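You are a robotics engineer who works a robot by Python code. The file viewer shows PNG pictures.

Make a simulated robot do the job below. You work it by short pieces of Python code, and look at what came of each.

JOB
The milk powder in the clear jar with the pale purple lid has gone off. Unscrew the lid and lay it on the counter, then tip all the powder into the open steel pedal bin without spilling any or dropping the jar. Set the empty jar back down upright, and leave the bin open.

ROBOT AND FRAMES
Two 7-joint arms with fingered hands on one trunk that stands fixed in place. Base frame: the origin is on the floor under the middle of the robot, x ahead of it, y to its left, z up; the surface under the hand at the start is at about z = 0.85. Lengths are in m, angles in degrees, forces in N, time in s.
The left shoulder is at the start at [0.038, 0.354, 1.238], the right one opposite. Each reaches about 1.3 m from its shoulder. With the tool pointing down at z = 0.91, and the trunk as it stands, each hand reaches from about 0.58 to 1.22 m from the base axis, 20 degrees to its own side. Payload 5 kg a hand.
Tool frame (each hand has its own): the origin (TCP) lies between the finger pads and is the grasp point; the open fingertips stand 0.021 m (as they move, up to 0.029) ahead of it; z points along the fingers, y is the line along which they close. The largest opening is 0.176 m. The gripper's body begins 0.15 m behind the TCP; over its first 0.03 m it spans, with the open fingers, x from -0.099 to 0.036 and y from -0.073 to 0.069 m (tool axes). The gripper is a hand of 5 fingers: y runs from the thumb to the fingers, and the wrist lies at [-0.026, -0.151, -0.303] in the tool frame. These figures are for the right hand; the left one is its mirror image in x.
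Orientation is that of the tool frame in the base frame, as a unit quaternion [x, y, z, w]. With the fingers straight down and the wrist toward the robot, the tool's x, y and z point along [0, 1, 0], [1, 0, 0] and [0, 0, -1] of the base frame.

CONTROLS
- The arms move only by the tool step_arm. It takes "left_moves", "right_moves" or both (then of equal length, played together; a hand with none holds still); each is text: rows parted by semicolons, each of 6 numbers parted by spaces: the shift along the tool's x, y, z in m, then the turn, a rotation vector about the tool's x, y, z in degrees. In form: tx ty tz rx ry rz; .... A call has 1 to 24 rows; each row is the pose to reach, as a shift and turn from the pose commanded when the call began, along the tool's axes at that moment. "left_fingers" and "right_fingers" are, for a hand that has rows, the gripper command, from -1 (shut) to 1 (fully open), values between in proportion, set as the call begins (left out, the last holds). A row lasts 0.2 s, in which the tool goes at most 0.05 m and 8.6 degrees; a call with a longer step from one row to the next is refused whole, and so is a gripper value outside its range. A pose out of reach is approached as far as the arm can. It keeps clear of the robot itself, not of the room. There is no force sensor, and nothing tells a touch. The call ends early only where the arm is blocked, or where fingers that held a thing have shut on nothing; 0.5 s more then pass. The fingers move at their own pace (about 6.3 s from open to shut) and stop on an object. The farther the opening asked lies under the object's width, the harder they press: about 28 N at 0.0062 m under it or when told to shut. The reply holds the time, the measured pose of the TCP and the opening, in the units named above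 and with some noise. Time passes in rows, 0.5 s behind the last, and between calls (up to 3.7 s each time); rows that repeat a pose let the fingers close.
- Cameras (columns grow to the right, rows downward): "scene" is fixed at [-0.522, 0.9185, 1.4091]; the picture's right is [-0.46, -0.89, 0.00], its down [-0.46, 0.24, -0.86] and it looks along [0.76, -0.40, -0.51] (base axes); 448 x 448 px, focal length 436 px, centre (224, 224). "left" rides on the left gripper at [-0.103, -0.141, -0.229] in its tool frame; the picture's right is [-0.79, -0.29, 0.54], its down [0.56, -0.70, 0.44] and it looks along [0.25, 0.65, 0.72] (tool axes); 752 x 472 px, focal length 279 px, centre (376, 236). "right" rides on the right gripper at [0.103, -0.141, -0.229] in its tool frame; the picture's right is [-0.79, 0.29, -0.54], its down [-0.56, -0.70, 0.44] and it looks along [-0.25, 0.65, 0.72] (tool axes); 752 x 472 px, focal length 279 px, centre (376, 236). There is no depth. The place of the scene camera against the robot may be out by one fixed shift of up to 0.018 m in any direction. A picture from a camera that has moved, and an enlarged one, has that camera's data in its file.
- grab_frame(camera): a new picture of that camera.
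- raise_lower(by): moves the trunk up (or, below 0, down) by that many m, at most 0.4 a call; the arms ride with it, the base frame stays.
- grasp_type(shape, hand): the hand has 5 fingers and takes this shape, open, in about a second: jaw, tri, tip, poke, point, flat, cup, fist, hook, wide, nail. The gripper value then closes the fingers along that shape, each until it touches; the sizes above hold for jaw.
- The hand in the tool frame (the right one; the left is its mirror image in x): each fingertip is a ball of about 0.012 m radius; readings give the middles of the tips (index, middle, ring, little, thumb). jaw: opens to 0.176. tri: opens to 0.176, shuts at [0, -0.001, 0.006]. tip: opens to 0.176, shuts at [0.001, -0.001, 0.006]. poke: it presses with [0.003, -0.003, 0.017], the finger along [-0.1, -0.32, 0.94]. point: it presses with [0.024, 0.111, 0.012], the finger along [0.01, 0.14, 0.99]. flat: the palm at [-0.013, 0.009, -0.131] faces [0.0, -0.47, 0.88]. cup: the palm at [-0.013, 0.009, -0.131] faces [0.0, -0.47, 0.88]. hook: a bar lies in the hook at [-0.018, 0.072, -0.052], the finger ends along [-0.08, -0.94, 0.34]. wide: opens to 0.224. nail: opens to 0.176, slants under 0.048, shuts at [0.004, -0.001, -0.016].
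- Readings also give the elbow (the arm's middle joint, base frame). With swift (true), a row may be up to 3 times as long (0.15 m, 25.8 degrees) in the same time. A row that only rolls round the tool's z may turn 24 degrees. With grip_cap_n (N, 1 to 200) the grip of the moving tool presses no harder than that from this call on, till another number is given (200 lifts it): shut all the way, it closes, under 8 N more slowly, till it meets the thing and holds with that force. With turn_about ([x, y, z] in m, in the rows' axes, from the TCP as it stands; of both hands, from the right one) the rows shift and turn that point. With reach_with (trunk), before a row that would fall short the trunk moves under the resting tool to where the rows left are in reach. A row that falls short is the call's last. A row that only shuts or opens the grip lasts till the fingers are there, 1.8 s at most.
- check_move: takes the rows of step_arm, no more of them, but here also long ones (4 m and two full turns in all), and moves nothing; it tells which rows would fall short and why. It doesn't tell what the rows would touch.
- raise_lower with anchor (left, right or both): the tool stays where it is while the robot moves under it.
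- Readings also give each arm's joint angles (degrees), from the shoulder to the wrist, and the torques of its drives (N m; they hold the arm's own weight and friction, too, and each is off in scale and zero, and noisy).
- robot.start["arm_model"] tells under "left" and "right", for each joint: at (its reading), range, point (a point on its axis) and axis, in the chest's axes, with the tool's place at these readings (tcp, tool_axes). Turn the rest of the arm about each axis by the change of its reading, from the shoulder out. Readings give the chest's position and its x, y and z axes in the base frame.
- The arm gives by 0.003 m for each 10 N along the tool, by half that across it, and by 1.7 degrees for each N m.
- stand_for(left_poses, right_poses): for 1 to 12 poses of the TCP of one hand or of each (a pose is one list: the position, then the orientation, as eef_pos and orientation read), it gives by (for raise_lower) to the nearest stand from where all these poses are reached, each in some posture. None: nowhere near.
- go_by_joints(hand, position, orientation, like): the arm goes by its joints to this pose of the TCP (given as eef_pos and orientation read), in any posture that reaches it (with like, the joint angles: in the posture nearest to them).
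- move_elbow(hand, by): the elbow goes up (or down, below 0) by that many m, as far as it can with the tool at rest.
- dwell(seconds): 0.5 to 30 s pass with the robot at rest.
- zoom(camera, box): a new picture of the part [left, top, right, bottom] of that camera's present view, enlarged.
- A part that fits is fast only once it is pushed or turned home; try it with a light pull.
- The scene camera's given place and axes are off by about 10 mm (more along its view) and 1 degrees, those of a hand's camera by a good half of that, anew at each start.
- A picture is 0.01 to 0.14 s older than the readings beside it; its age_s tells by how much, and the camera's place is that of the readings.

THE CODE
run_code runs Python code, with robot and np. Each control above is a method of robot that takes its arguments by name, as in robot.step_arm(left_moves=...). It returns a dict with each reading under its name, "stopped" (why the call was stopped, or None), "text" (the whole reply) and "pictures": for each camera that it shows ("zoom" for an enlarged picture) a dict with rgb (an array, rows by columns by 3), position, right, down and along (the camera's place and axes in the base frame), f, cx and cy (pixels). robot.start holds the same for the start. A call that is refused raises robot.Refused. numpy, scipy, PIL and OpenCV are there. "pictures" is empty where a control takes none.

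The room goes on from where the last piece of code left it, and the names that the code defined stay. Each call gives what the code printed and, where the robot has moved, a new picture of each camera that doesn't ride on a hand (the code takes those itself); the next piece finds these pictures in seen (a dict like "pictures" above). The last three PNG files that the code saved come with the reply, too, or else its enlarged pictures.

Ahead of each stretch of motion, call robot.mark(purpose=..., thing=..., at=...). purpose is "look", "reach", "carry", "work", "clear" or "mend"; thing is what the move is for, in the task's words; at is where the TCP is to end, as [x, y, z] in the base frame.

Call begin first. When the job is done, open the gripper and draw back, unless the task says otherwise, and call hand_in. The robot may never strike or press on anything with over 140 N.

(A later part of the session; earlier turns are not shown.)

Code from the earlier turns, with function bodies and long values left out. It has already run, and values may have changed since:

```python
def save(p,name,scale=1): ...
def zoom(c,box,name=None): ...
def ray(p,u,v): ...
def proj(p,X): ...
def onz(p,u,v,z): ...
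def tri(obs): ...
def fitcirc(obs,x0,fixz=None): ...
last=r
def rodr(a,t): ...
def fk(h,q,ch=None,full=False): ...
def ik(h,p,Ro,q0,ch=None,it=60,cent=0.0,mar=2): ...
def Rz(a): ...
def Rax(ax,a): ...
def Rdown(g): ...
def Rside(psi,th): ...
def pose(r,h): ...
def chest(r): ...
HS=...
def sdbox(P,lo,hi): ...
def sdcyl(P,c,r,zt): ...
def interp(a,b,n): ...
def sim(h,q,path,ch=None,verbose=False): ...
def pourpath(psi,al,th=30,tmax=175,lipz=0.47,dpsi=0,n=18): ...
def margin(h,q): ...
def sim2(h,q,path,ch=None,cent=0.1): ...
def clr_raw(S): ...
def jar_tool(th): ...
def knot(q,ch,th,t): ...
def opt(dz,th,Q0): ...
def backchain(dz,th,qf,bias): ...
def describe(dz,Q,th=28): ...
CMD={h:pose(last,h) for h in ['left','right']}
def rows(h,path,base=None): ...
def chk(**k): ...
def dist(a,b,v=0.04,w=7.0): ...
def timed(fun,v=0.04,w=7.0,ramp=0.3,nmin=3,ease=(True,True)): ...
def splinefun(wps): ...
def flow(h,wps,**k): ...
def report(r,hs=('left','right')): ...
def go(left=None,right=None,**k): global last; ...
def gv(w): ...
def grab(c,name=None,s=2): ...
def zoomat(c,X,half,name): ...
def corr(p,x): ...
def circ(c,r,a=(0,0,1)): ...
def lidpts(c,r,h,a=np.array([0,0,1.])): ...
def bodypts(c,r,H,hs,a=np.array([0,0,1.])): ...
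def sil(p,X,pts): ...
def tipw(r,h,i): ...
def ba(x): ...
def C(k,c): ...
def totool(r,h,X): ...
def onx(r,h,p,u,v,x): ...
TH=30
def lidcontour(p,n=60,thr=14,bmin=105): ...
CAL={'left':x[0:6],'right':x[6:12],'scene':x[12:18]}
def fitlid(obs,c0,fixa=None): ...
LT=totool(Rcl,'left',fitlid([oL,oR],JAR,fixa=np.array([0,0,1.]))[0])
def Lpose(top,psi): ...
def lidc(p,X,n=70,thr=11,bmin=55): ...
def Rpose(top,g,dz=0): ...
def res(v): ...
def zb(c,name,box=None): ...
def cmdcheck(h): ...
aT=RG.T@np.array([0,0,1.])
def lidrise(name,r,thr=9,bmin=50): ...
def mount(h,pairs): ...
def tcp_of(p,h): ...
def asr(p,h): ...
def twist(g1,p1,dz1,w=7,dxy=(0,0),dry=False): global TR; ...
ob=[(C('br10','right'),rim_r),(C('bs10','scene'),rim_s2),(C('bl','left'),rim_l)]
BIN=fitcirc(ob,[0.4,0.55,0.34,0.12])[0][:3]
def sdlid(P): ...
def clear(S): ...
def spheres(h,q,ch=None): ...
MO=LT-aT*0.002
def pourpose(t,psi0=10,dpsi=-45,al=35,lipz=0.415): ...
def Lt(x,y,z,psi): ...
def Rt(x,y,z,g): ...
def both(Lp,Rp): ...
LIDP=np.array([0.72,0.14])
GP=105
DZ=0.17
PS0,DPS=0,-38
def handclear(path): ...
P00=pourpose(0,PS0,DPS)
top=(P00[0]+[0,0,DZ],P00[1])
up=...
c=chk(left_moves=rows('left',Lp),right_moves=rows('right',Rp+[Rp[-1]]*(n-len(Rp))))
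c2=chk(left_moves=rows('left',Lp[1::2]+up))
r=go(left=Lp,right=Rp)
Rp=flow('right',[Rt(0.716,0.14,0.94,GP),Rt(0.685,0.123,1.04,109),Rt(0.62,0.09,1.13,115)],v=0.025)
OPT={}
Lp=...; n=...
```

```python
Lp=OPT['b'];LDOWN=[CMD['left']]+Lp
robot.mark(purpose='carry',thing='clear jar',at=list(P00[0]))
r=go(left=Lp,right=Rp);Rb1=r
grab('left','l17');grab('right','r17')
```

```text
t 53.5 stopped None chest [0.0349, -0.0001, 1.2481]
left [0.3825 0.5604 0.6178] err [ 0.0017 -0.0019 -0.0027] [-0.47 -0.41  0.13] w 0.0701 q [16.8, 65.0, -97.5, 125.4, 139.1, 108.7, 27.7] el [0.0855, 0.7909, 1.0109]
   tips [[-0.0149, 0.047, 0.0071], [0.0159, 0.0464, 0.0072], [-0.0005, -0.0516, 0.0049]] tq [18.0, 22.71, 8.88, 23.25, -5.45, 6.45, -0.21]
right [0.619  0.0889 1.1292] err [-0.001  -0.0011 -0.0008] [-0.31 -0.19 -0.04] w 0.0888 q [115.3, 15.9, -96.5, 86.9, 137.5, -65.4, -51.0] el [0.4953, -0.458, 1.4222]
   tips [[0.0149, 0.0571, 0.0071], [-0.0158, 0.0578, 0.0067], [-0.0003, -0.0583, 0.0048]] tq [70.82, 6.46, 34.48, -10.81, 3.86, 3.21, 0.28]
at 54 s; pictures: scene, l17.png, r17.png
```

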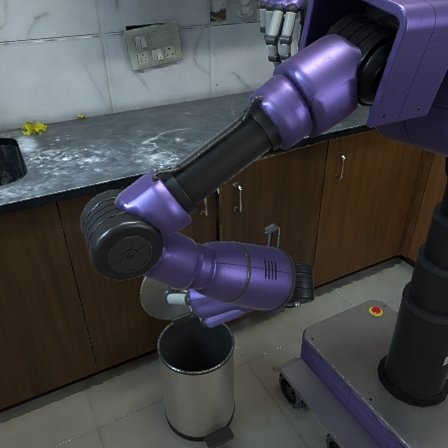

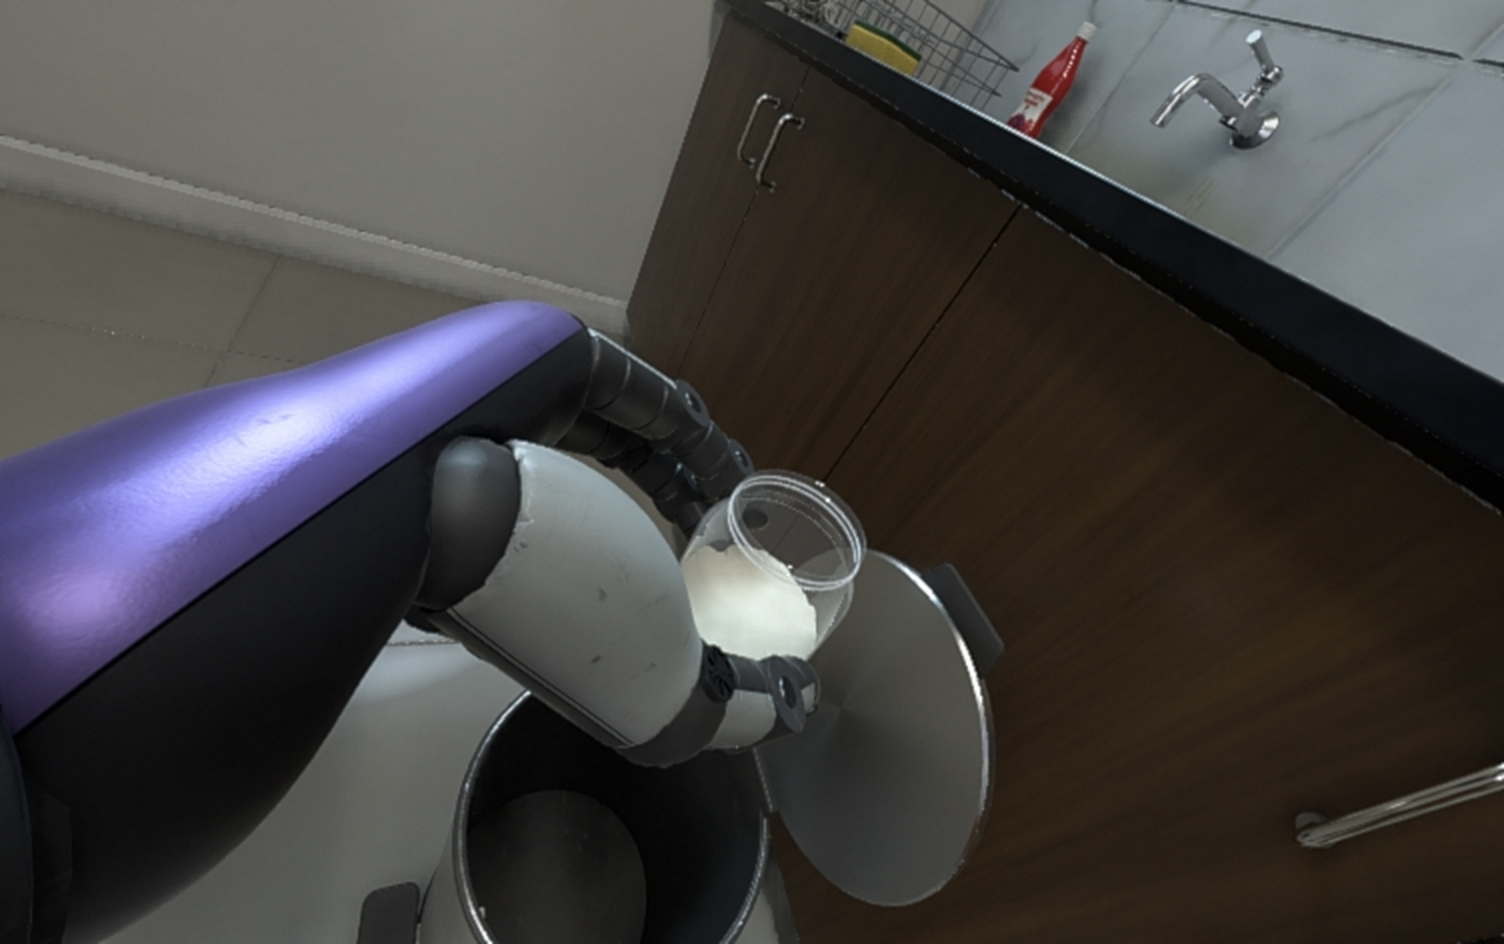

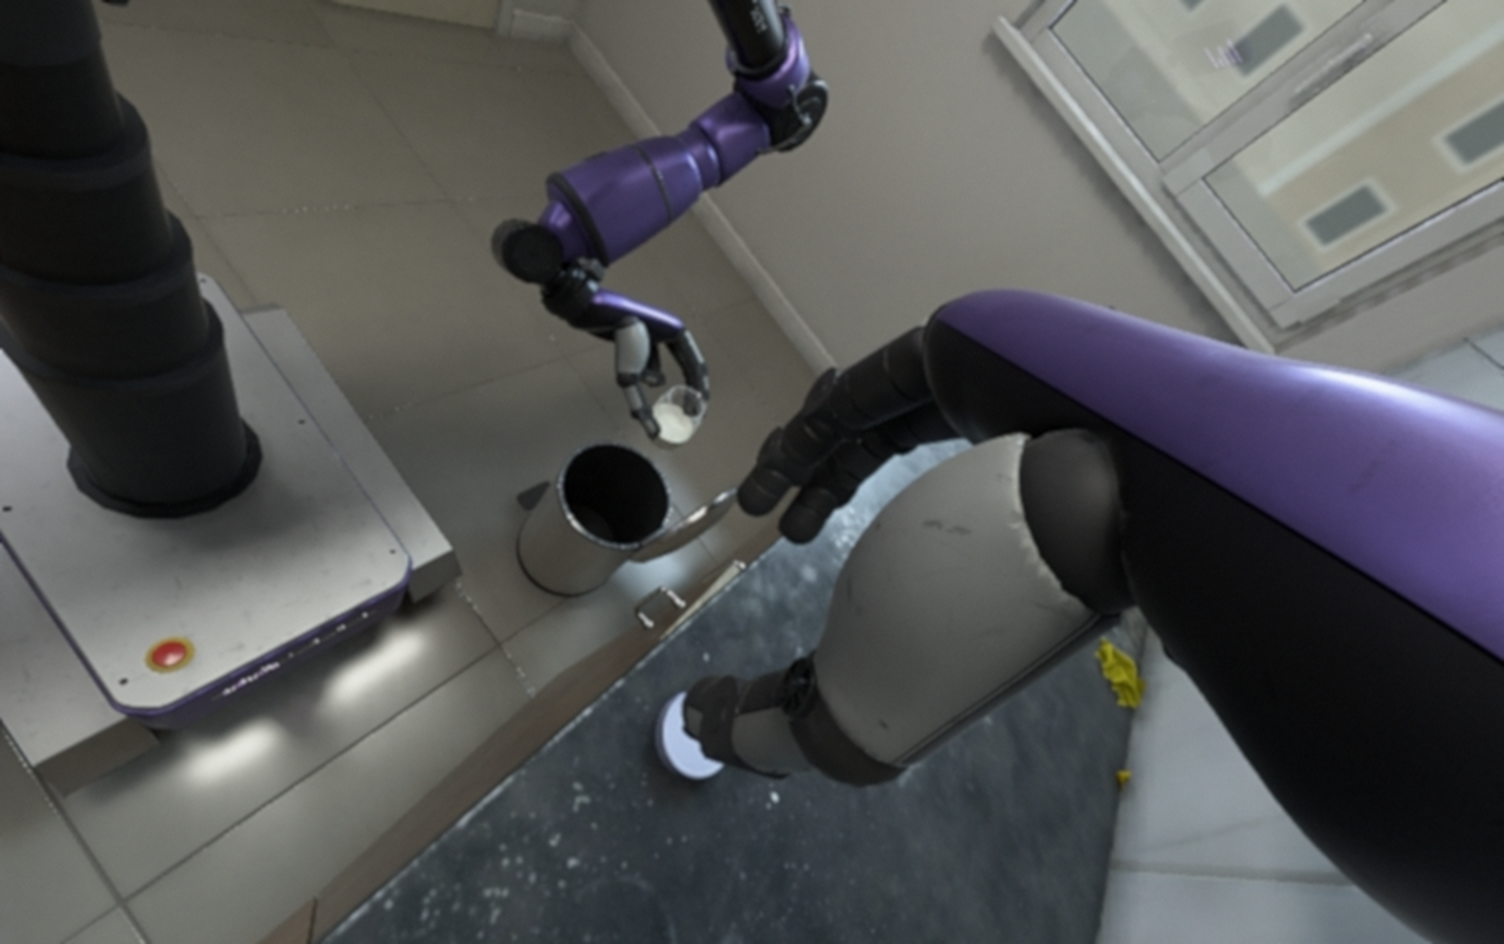

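```python
up=[(p+[0,0,DZ],Ro) for p,Ro in [pourpose(t,PS0,DPS) for t in np.linspace(0,178,24)]]
c=chk(left_moves=rows('left',up));print(c)
if 'every row' in c:
    robot.mark(purpose='carry',thing='clear jar',at=list(P00[0]))
    r=robot.raise_lower(by=-DZ);last=r;print(r['text'])
    for h in CMD: CMD[h]=(CMD[h][0]-[0,0,DZ],CMD[h][1])
    report(r);print(cmdcheck('left'),cmdcheck('right'))
    grab('left','l18');zoomat('right',BIN+[0,0,0.08],70,'r18')
```

```text
every row is in reach
time: 56.4
left_eef_pos: [0.3793, 0.5588, 0.449]
left_orientation: [-0.003, 0.866, 0.0, 0.501]
left_width: 0.0701
left_shape: tri
left_fingertips: [[-0.0149, 0.047, 0.0071], [0.0159, 0.0464, 0.0072], [0.0436, -0.0071, -0.1145], [0.065, -0.0086, -0.1236], [-0.0005, -0.0516, 0.0049]]
left_joint angles: [-17.0, 60.6, -53.1, 126.3, 125.9, 96.4, 15.4]
left_joint torques: [6.5, 18.47, 9.61, 26.78, -7.15, 5.3, -0.36]
left_elbow: [-0.0376, 0.7743, 0.8249]
right_eef_pos: [0.6172, 0.0903, 0.9598]
right_orientation: [-0.214, 0.977, 0.0, 0.001]
right_width: 0.0888
right_shape: tri
right_fingertips: [[0.0155, 0.0571, 0.0069], [-0.0158, 0.0578, 0.0067], [-0.0436, -0.013, -0.0968], [-0.0628, -0.0138, -0.1083], [-0.0003, -0.0583, 0.0048]]
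right_joint angles: [92.8, 9.5, -55.6, 91.3, 102.4, -92.1, -31.7]
right_joint torques: [69.02, -2.77, 31.83, 4.92, 2.88, 4.49, 0.28]
right_elbow: [0.5655, -0.4053, 1.0305]
trunk travel left (down, up): [-0.238, 0.563]
chest position: [0.0628, 0.0004, 1.0794]
chest axes: [[0.9795, -0.0001, -0.2016], [0.0001, 1.0, -0.0002], [0.2016, 0.0001, 0.9795]]
t 56.4 stopped None chest [0.0628, 0.0004, 1.0794]
left [0.3793 0.5588 0.449 ] err [-0.0015 -0.0035 -0.0015] [-0.17 -0.1   0.3 ] w 0.0701 q [-17.0, 60.6, -53.1, 126.3, 125.9, 96.4, 15.4] el [-0.0376, 0.7743, 0.8249]
   tips [[-0.0149, 0.047, 0.0071], [0.0159, 0.0464, 0.0072], [-0.0005, -0.0516, 0.0049]] tq [6.5, 18.47, 9.61, 26.78, -7.15, 5.3, -0.36]
right [0.6172 0.0903 0.9598] err [-0.0028  0.0003 -0.0002] [ 0.02 -0.11 -0.29] w 0.0888 q [92.8, 9.5, -55.6, 91.3, 102.4, -92.1, -31.7] el [0.5655, -0.4053, 1.0305]
   tips [[0.0155, 0.0571, 0.0069], [-0.0158, 0.0578, 0.0067], [-0.0003, -0.0583, 0.0048]] tq [69.02, -2.77, 31.83, 4.92, 2.88, 4.49, 0.28]
[ 0.0002 -0.0027 -0.0023] [-0.0013 -0.     -0.0001]
at 57 s; pictures: scene, l18.png, r18.png
```

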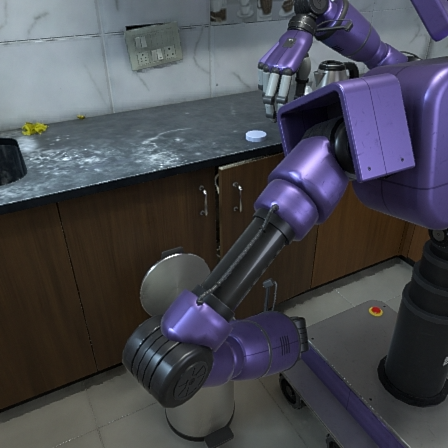

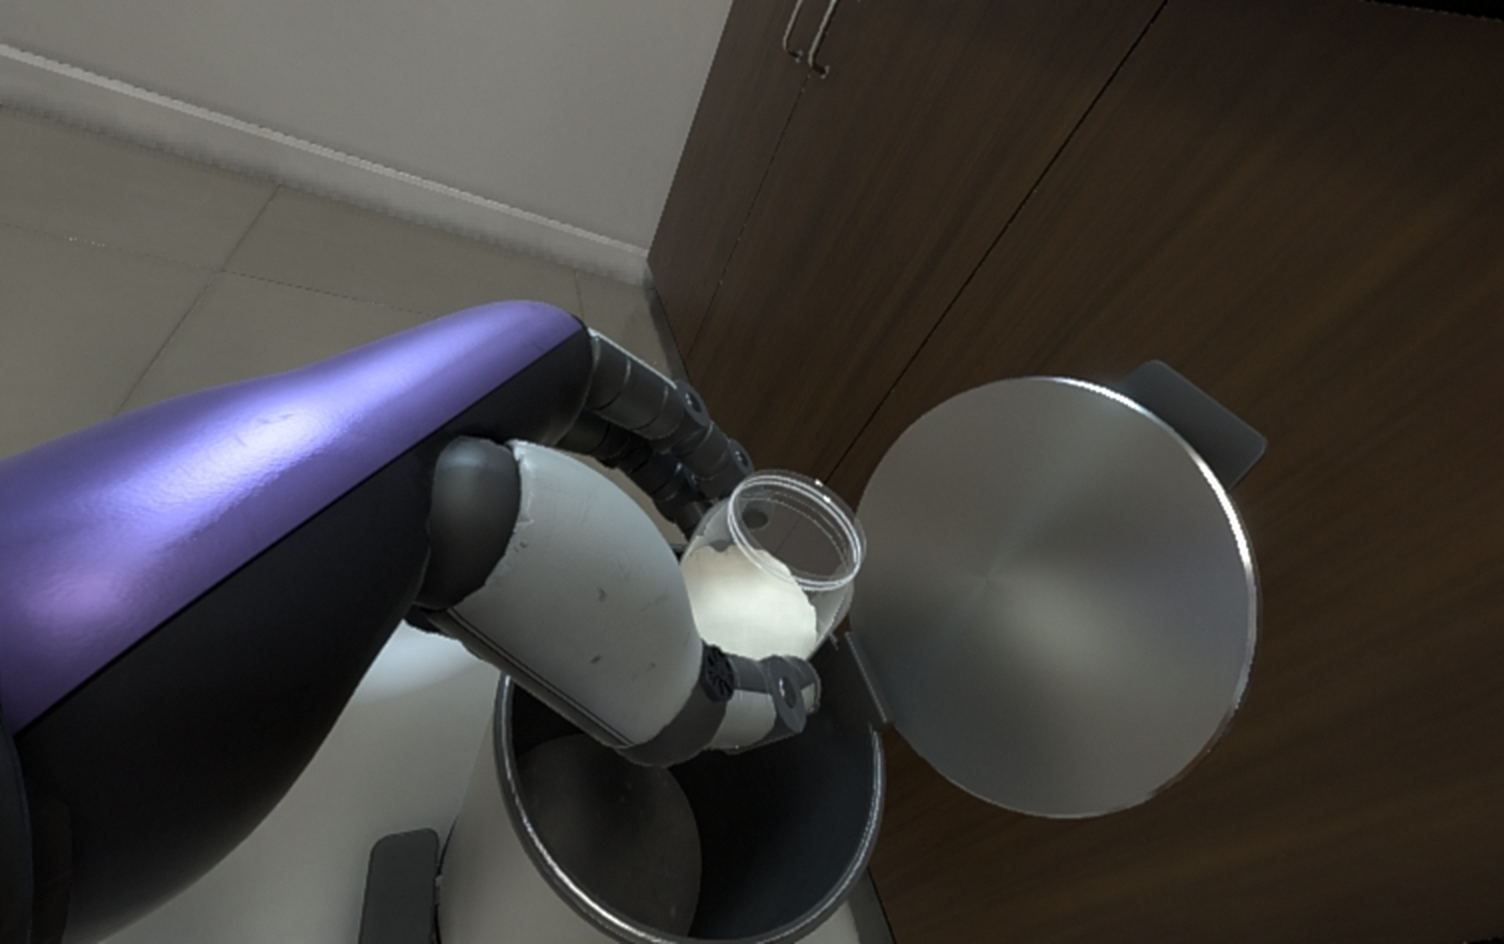

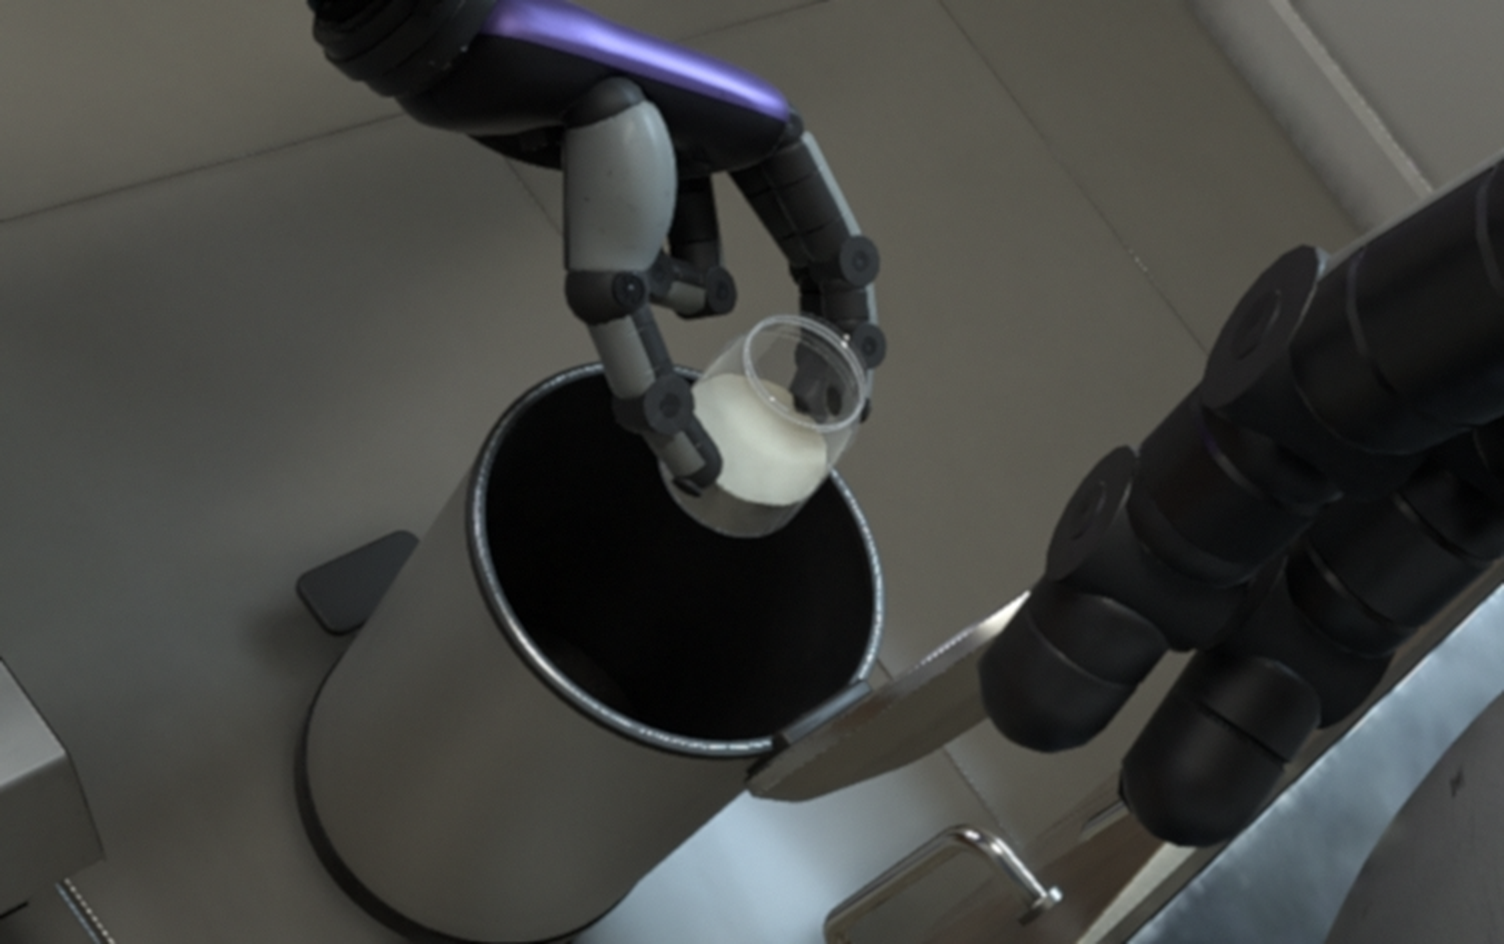

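```python
CMD['left']=(CMD['left'][0]+[0,-0.0027,-0.0018],CMD['left'][1]);CH=chest(last)
rl=np.array([(500,678),(494,730),(505,790),(535,858),(590,920),(800,938),(850,885),(880,820),(885,765)])/2
rr=np.array([(466,510),(485,440),(540,380),(600,363),(845,480),(880,560),(882,640),(730,757),(640,741),(545,685),(485,595)])/2
rl17=np.array([(525,692),(480,745),(453,820),(455,890),(478,940),(740,935),(765,880),(770,830)])/2
ob2=[(C('l18','left'),rl),(C('r18','right'),rr),(C('l17','left'),rl17)]
print(fitcirc(ob2+ob,[0.4,0.55,0.34,0.12]),[fitcirc([o],[0.4,0.55,0.34,0.12],0.342)[0] for o in ob2])
pp=[pourpose(t,PS0,DPS) for t in np.linspace(0,178,24)]
print(chk(left_moves=rows('left',pp)))
o=sim2('left',last['left_joint angles'],pp);print(o[0][::3].round(0),o[1:])
print('right',clear(spheres('right',last['right_joint angles'])))
for t in range(0,181,15):
    p,Ro=pourpose(t,PS0,DPS);S=np.c_[HS[:,:3]@Ro.T+p,HS[:,3]];P=S[:,:3]
    dr=np.hypot(np.hypot(P[:,0]-BIN[0],P[:,1]-BIN[1])-0.12,np.maximum(P[:,2]-BIN[2],0))-S[:,3]-0.005
    print(t,p,'mouth',p+Ro@MO-BIN,'rim clr',dr.min().round(3),dr.argmin())
```

```text
(array([0.3991, 0.5501, 0.342 , 0.1246]), np.float64(0.004684016347509173)) [array([0.4015, 0.5516, 0.342 , 0.1259]), array([0.3984, 0.5495, 0.342 , 0.1246]), array([0.3998, 0.5492, 0.342 , 0.1251])]
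every row is in reach
[[ -19.   60.  -50.  126.  126.   95.   15.]
 [ -24.   59.  -44.  126.  123.   98.  -10.]
 [ -28.   55.  -39.  123.  115.   98.  -33.]
 [ -29.   49.  -34.  117.  103.   95.  -55.]
 [ -30.   43.  -31.  112.   89.   91.  -75.]
 [ -29.   39.  -30.  107.   74.   86.  -91.]
 [ -28.   36.  -29.  100.   59.   83. -105.]
 [ -28.   35.  -27.   94.   45.   79. -117.]] (np.float64(0.0), 17, array([-0.16,  0.63,  0.73]), {'counter': 0.185, 'door': 0.122, 'bin': 0.032, 'lid': 0.067, 'kettle': 0.678, 'bottle': 0.603, 'base': 0.121})
right {'counter': 0.083, 'door': 0.123, 'bin': 0.673, 'lid': 0.469, 'kettle': -0.015, 'bottle': 0.134, 'base': 0.718}
0 [0.3808 0.5623 0.4505] mouth [-0.0155  0.0106  0.1659] rim clr 0.059 9
15 [0.371  0.5797 0.4499] mouth [-0.0176  0.0155  0.1627] rim clr 0.075 10
30 [0.361  0.6019 0.4463] mouth [-0.0218  0.0253  0.1529] rim clr 0.083 13
45 [0.3552 0.6218 0.4422] mouth [-0.0242  0.034   0.1393] rim clr 0.064 13
60 [0.356  0.6315 0.4399] mouth [-0.0222  0.0347  0.1248] rim clr 0.048 12
75 [0.3612 0.6311 0.4413] mouth [-0.0179  0.0284  0.1122] rim clr 0.041 13
90 [0.3676 0.6262 0.4488] mouth [-0.0141  0.0211  0.1049] rim clr 0.042 13
105 [0.3741 0.6171 0.4619] mouth [-0.0111  0.0136  0.1032] rim clr 0.053 13
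120 [0.3807 0.6008 0.4723] mouth [-0.0085  0.0028  0.1001] rim clr 0.066 13
135 [0.3863 0.5768 0.4791] mouth [-0.0066 -0.0122  0.0955] rim clr 0.067 15
150 [0.3894 0.5496 0.4845] mouth [-0.0064 -0.0275  0.0923] rim clr 0.059 15
165 [0.3894 0.5239 0.4866] mouth [-0.0079 -0.0393  0.0891] rim clr 0.052 15
180 [0.3869 0.5045 0.4821] mouth [-0.0103 -0.0439  0.0833] rim clr 0.042 15
at 57 s; pictures: scene
```

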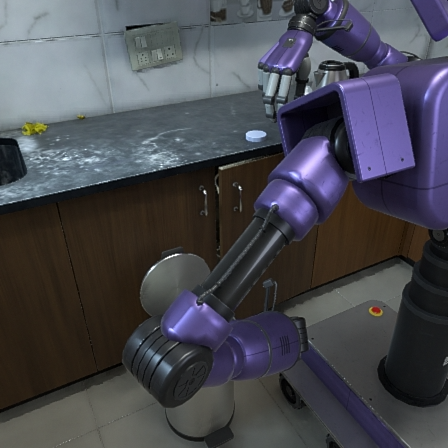

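```python
def pourpose(t,psi0=PS0,dpsi=DPS,al=35,lipz=0.41):
    ps=psi0+dpsi*t/180;b=np.radians(ps-90+al);d=np.array([np.cos(b),np.sin(b),0]);R0=Rside(ps,TH);Ro=Rax(np.cross([0,0,1],d),t)@R0
    sm=lambda x:(lambda y:y*y*(3-2*y))(np.clip(x,0,1))
    L=np.array([BIN[0]-0.008+0.006*sm(t/80),BIN[1]-0.002*(1-sm(t/60)),lipz+0.098*(1-sm((t+10)/105))+0.012*sm((t-130)/50)])+d*(-0.022+0.04*(1-sm(t/60))-0.004*sm((t-120)/60))
    return (L-Ro@(MO+R0.T@d*0.031),Ro)
for t in range(0,181,20):
    p,Ro=pourpose(t);S=np.c_[HS[:,:3]@Ro.T+p,HS[:,3]];P=S[:,:3]
    dr=np.hypot(np.hypot(P[:,0]-BIN[0],P[:,1]-BIN[1])-0.12,np.maximum(P[:,2]-BIN[2],0))-S[:,3]-0.005
    print(t,p,'mouth',p+Ro@MO-BIN,'rim clr',dr.min().round(3),dr.argmin())
print(chk(left_moves=rows('left',[pourpose(t) for t in np.linspace(0,178,24)])))
S=spheres('right',last['right_joint angles']);print('kettle body',(sdcyl(S[:,:3],[0.802,-0.2355],0.075,1.05)-S[:,3]).min(),'handle',(sdcyl(S[:,:3],[0.80,-0.33],0.04,1.05)-S[:,3]).min())
p=zoomat('scene',[0.8,-0.235,1.03],40,'ks');print(proj(corr(p,CAL['scene']),[0.802,-0.2355,1.044])*2)
```

```text
0 [0.3808 0.5603 0.4484] mouth [-0.0155  0.0086  0.1638] rim clr 0.057 9
20 [0.3684 0.5854 0.4463] mouth [-0.0181  0.017   0.1574] rim clr 0.077 10
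40 [0.3595 0.6154 0.4401] mouth [-0.0208  0.0311  0.1407] rim clr 0.069 13
60 [0.361  0.6315 0.4356] mouth [-0.0172  0.0347  0.1205] rim clr 0.047 13
80 [0.3693 0.6299 0.4382] mouth [-0.0105  0.026   0.1042] rim clr 0.039 13
100 [0.378  0.6205 0.4526] mouth [-0.006   0.0161  0.0988] rim clr 0.046 13
120 [0.3861 0.6044 0.4673] mouth [-0.0031  0.0064  0.0951] rim clr 0.062 13
140 [0.3921 0.5845 0.4763] mouth [-0.0019 -0.0007  0.0894] rim clr 0.058 15
160 [0.395  0.5638 0.4828] mouth [-0.0019 -0.0042  0.0867] rim clr 0.049 15
180 [0.3949 0.5434 0.4791] mouth [-0.0023 -0.005   0.0803] rim clr 0.023 17
every row is in reach
kettle body 0.050200760210959414 handle 0.08092155443432787
[[463.8579 291.1836]]
at 57 s; pictures: scene, ks.png
```

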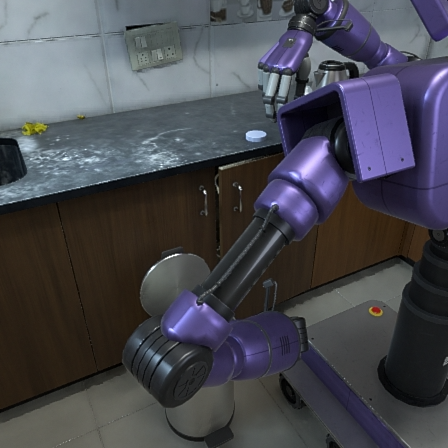

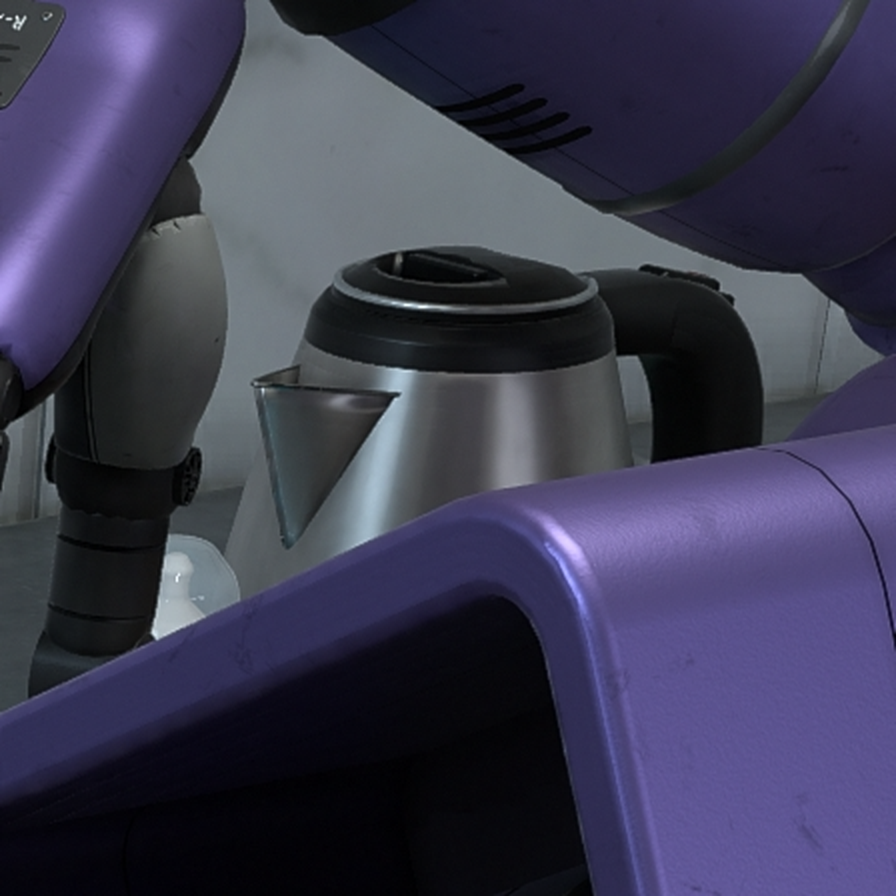

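```python
_pp=pourpose
def pourpose(t):
    p,Ro=_pp(t);y=np.clip((t-135)/45,0,1);return (p+[0,0,0.016*y*y],Ro)
ts=[3,9,16.5,24,31.5,39,46,52.5,58,63,67.5,71.5,75,78,81,84,87,90,93,96,99,102,104.5,106]
pp=[pourpose(t) for t in ts];print(max(dist(a,b,0.05,8.6) for a,b in zip([CMD['left']]+pp,pp)))
robot.mark(purpose='work',thing='milk powder',at=list(pourpose(165)[0]))
r=go(left=pp)
grab('left','l19');zoomat('right',BIN+[0,0,0.08],70,'r19')
```

```text
0.8912877070297881
t 61.9 stopped None chest [0.063, 0.0005, 1.0793]
left [0.3809 0.6161 0.457 ] err [ 0.0004 -0.0002 -0.0007] [-0.36 -0.44  0.2 ] w 0.0701 q [-19.1, 48.8, -46.1, 108.2, 88.4, 100.0, -85.1] el [-0.0837, 0.7095, 0.7603]
   tips [[-0.0149, 0.047, 0.0071], [0.0159, 0.0464, 0.0072], [-0.0004, -0.0521, 0.005]] tq [2.25, 15.99, 9.72, 27.0, -7.08, 5.49, 0.65]
at 63 s; pictures: scene, l19.png, r19.png
```

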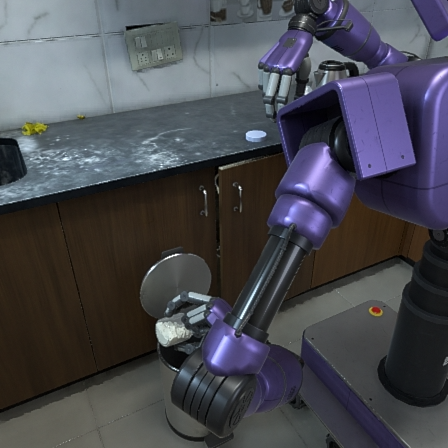

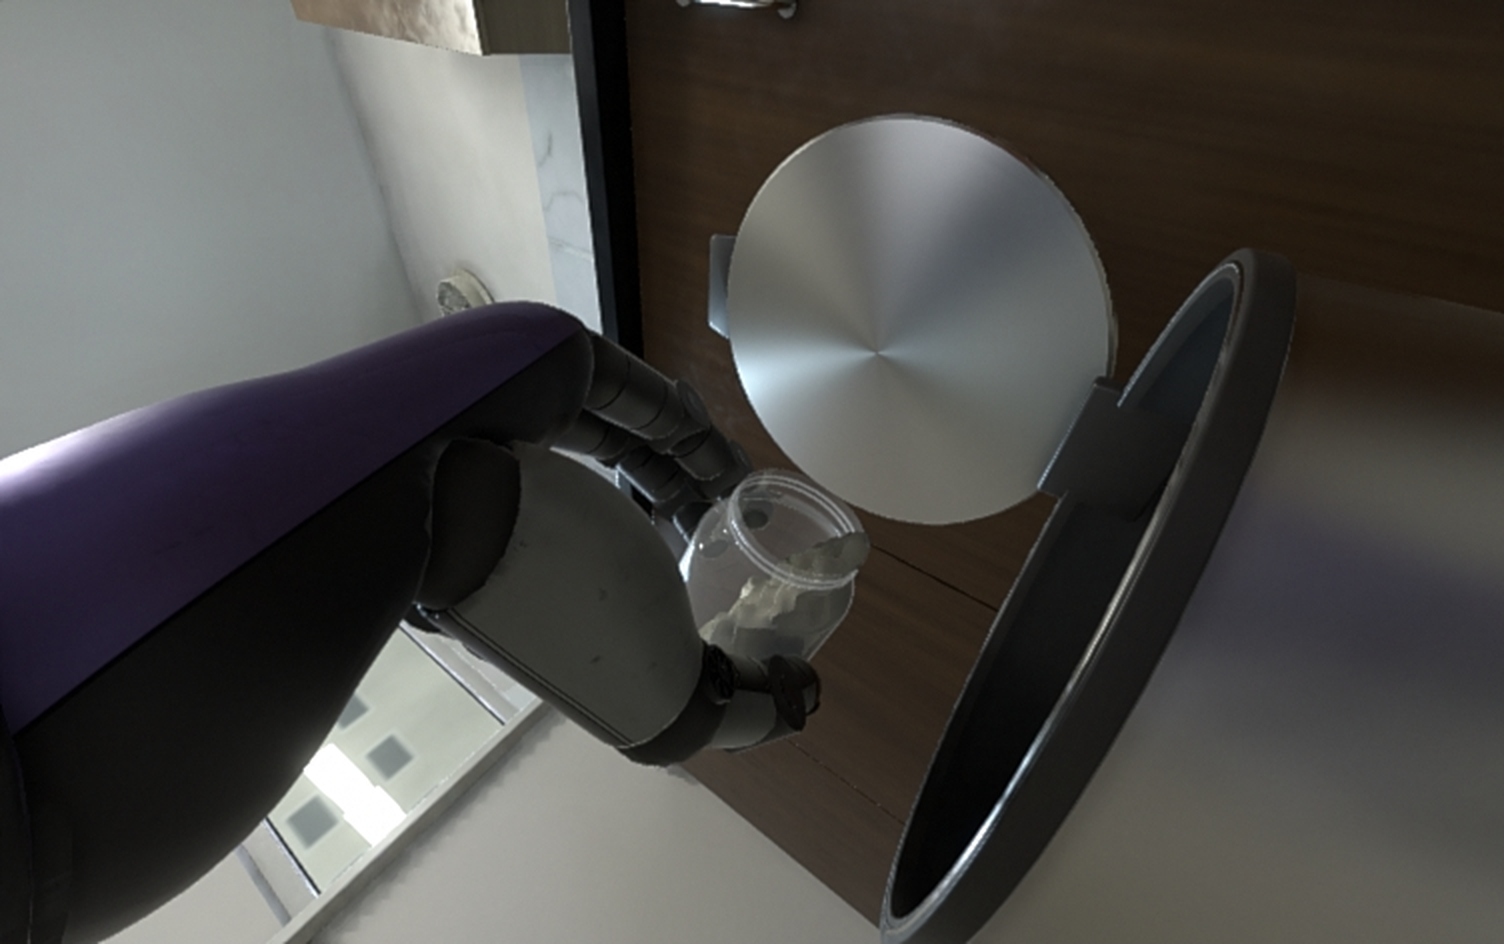

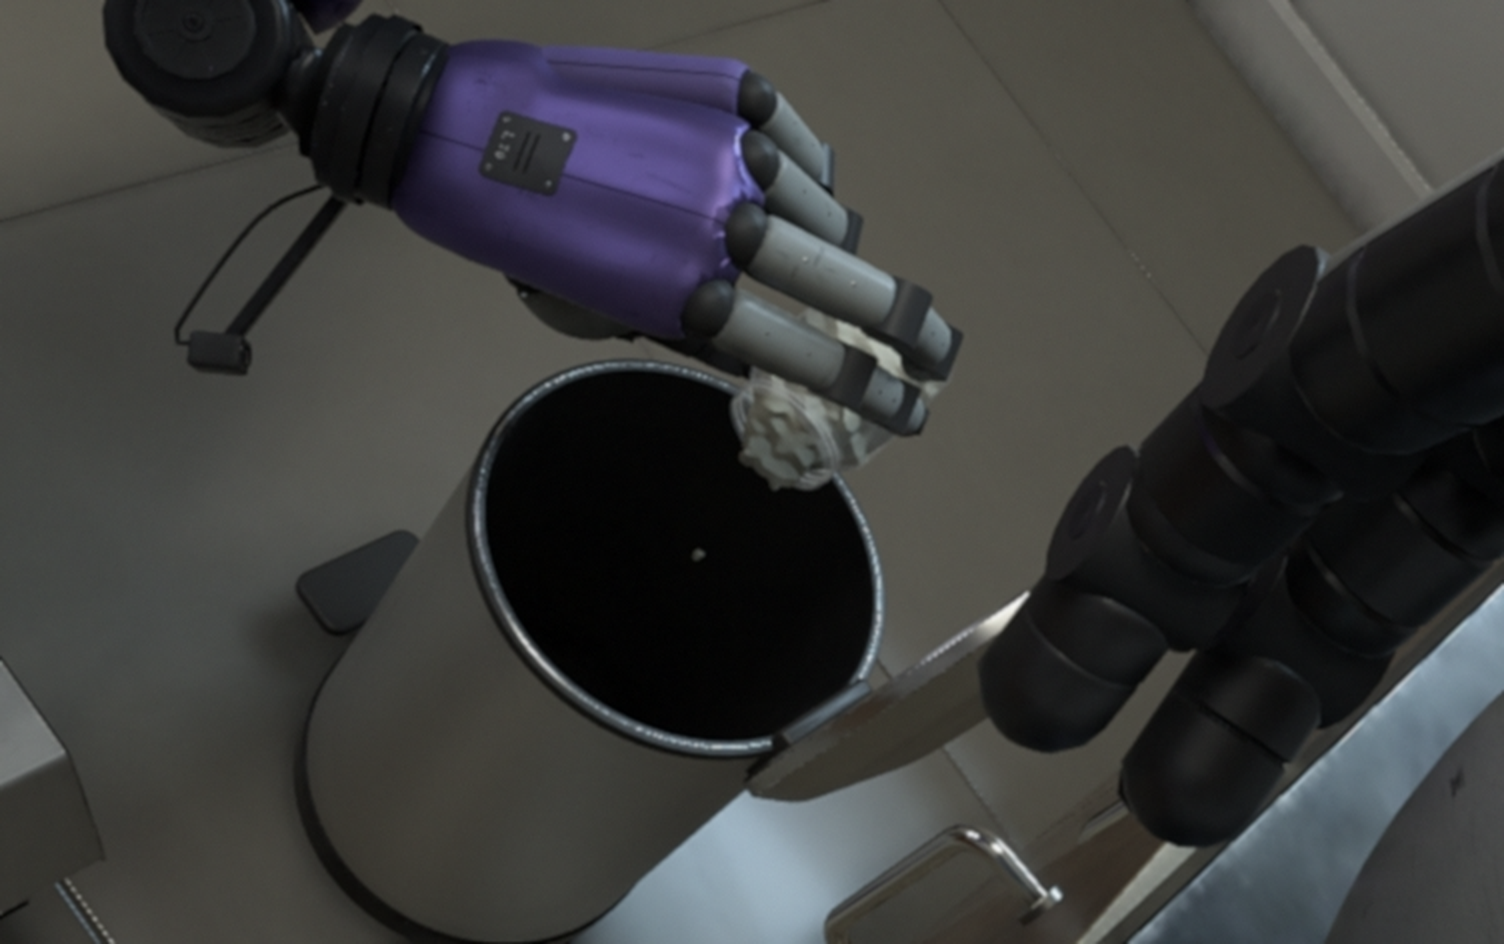

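```python
ts=106+np.cumsum([1.2]+[2]*11+[2.5]*4+[3.3]*6+[2.5,1.5]);print(ts[-1])
pp=[pourpose(t) for t in ts];c=chk(left_moves=rows('left',pp));print(c)
if 'every row' in c:
    robot.mark(purpose='work',thing='milk powder',at=list(pp[-1][0]))
    r=go(left=pp)
    grab('left','l20');zoomat('right',BIN+[0,0,0.08],70,'r20');zb('left','jl20',[290,220,490,345])
```

```text
163.0
every row is in reach
t 71.8 stopped None chest [0.0633, 0.0, 1.079]
left [0.3958 0.5602 0.4898] err [ 0.0006 -0.0005  0.0005] [-0.45 -0.39  0.39] w 0.0701 q [-13.9, 49.7, -52.4, 93.6, 62.0, 93.7, -125.2] el [-0.0581, 0.715, 0.7536]
   tips [[-0.0149, 0.047, 0.0071], [0.0159, 0.0464, 0.0072], [-0.0004, -0.0521, 0.005]] tq [2.2, 16.12, 8.26, 25.03, -4.57, 6.67, 0.66]
at 72 s; pictures: scene, l20.png, r20.png, jl20.png
```

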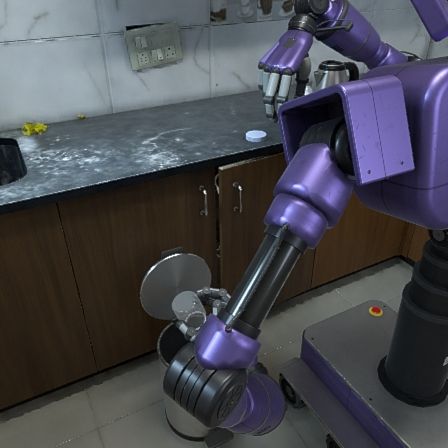

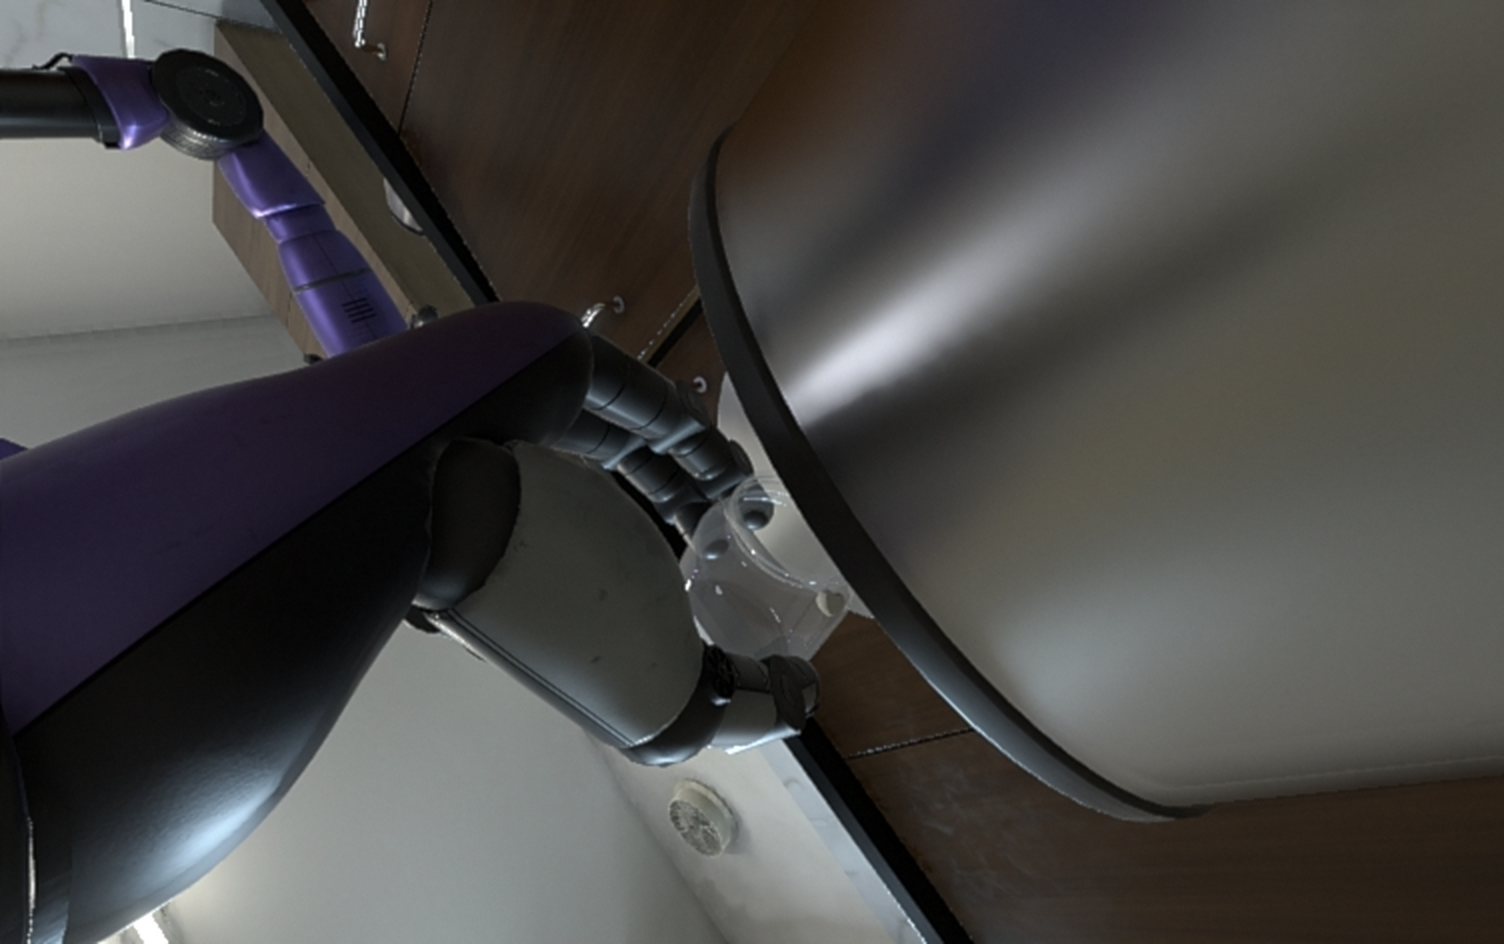

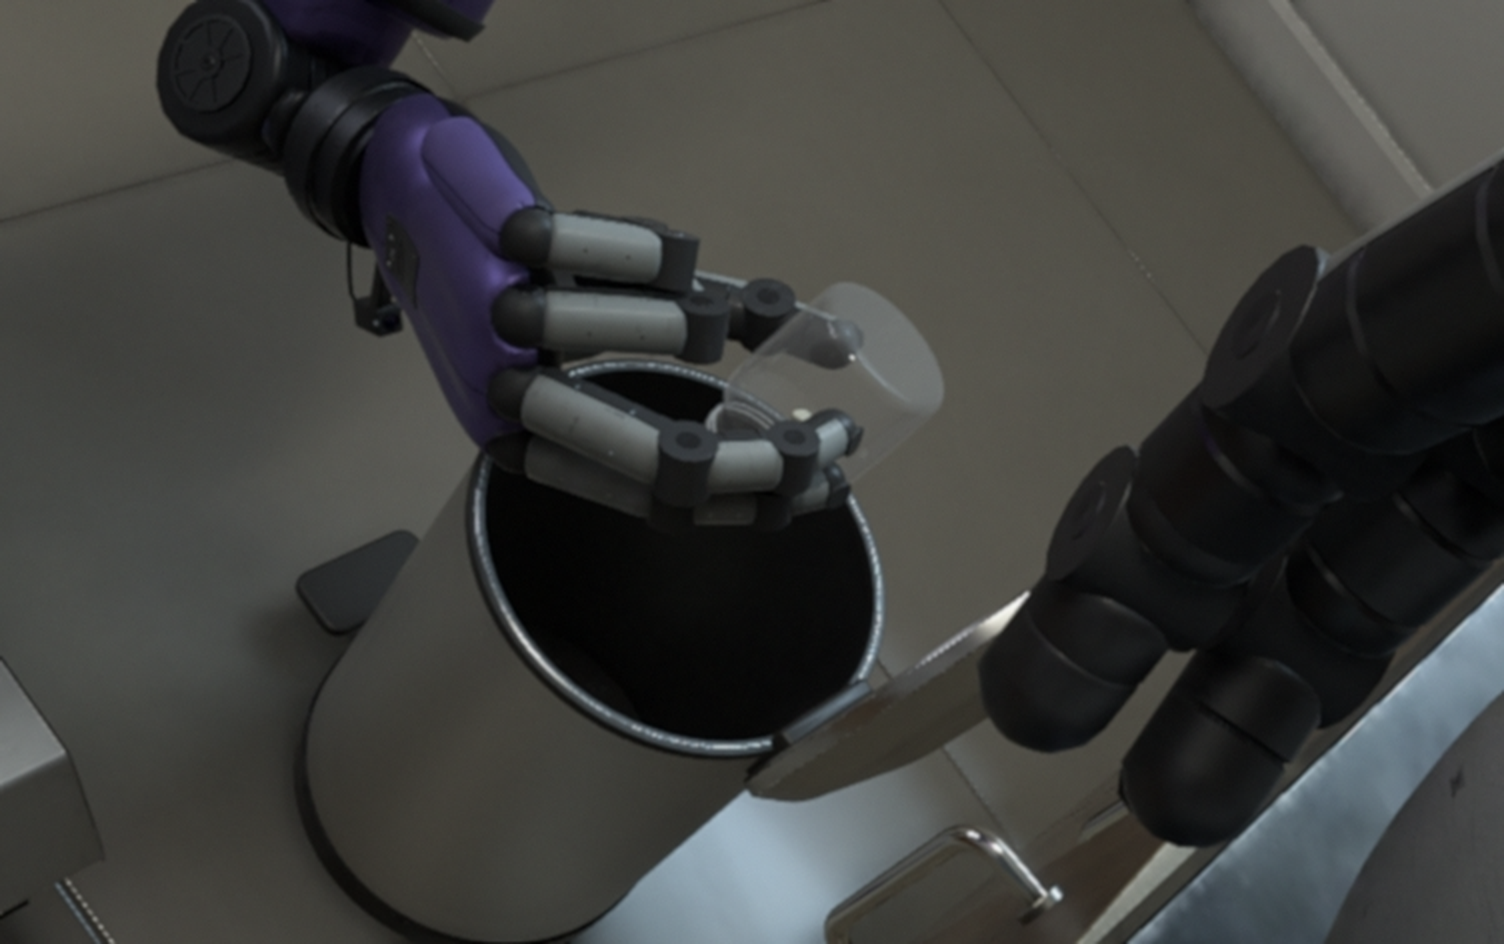

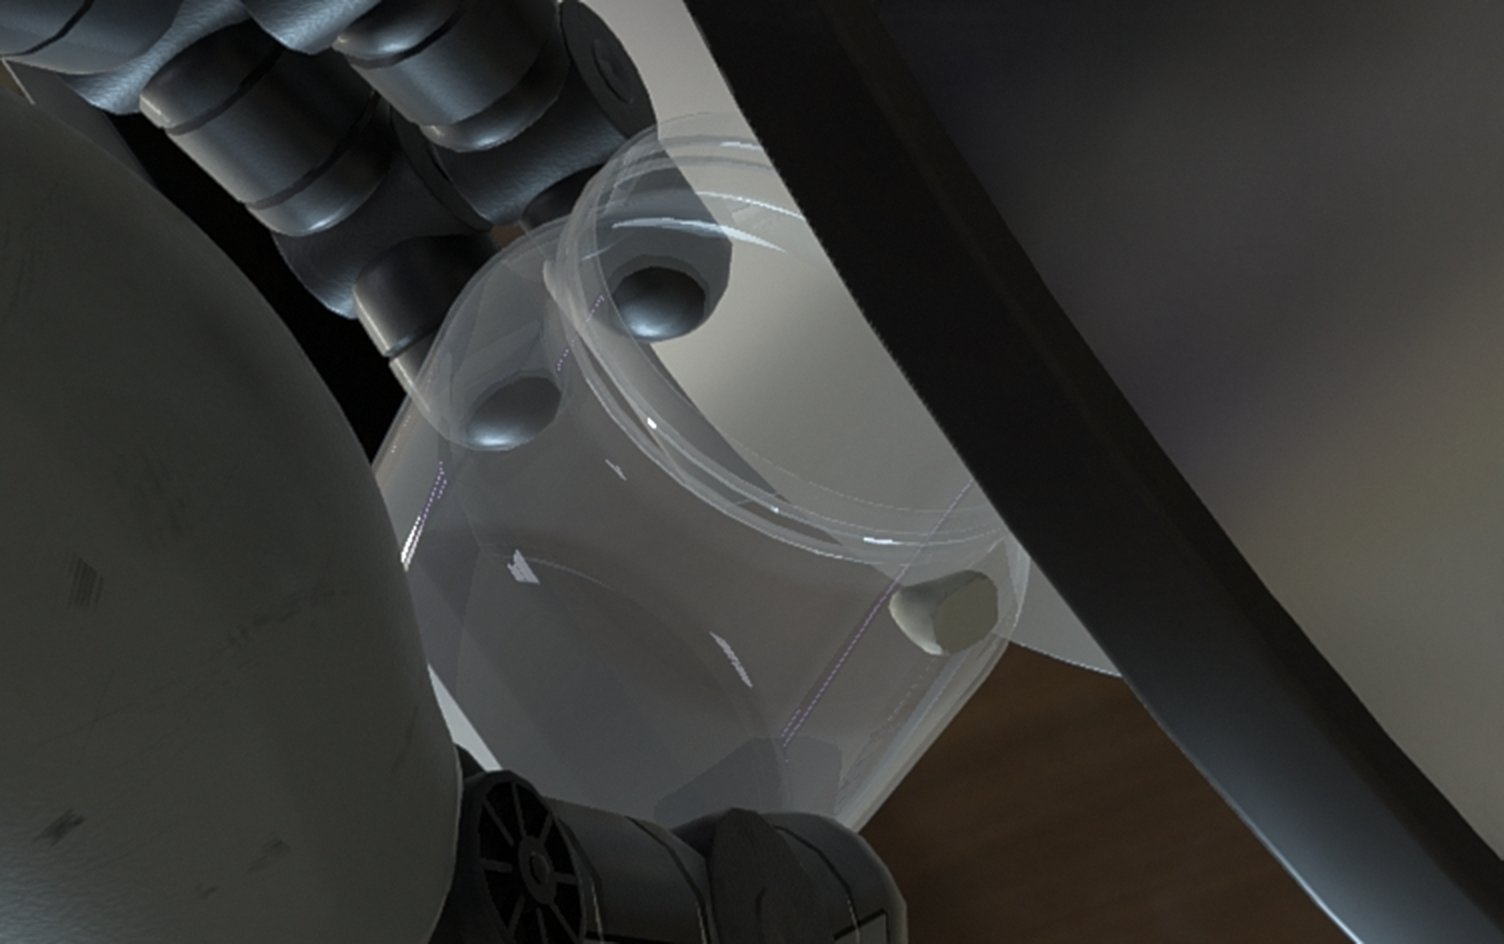

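```python
pp=[pourpose(t) for t in [166,171,176,180,182]];c=chk(left_moves=rows('left',pp));print(c,handclear(pp))
if 'every row' in c:
    robot.mark(purpose='work',thing='milk powder',at=list(pp[-1][0]))
    r=go(left=pp)
    zoomat('scene',BIN+[0,0,0.1],45,'s21');zoomat('right',BIN+[0,0,0.1],45,'r21');zb('left','jl21',[290,220,490,345])
```

```text
every row is in reach {'counter': 0.181, 'door': 0.126, 'bin': 0.034, 'lid': 0.063, 'kettle': 0.707, 'bottle': 0.63, 'base': 0.168}
t 74.7 stopped None chest [0.0632, 0.0001, 1.0793]
left [0.3938 0.5428 0.4938] err [-0.001   0.0013 -0.0001] [-0.16 -0.21  0.13] w 0.0701 q [-13.1, 51.8, -53.4, 89.8, 54.3, 90.0, -137.1] el [-0.0456, 0.7263, 0.761]
   tips [[-0.0149, 0.047, 0.0071], [0.0159, 0.0464, 0.0072], [-0.0004, -0.0521, 0.005]] tq [5.84, 18.44, 9.7, 22.32, -3.44, 7.32, 0.53]
at 75 s; pictures: scene, s21.png, r21.png, jl21.png
```

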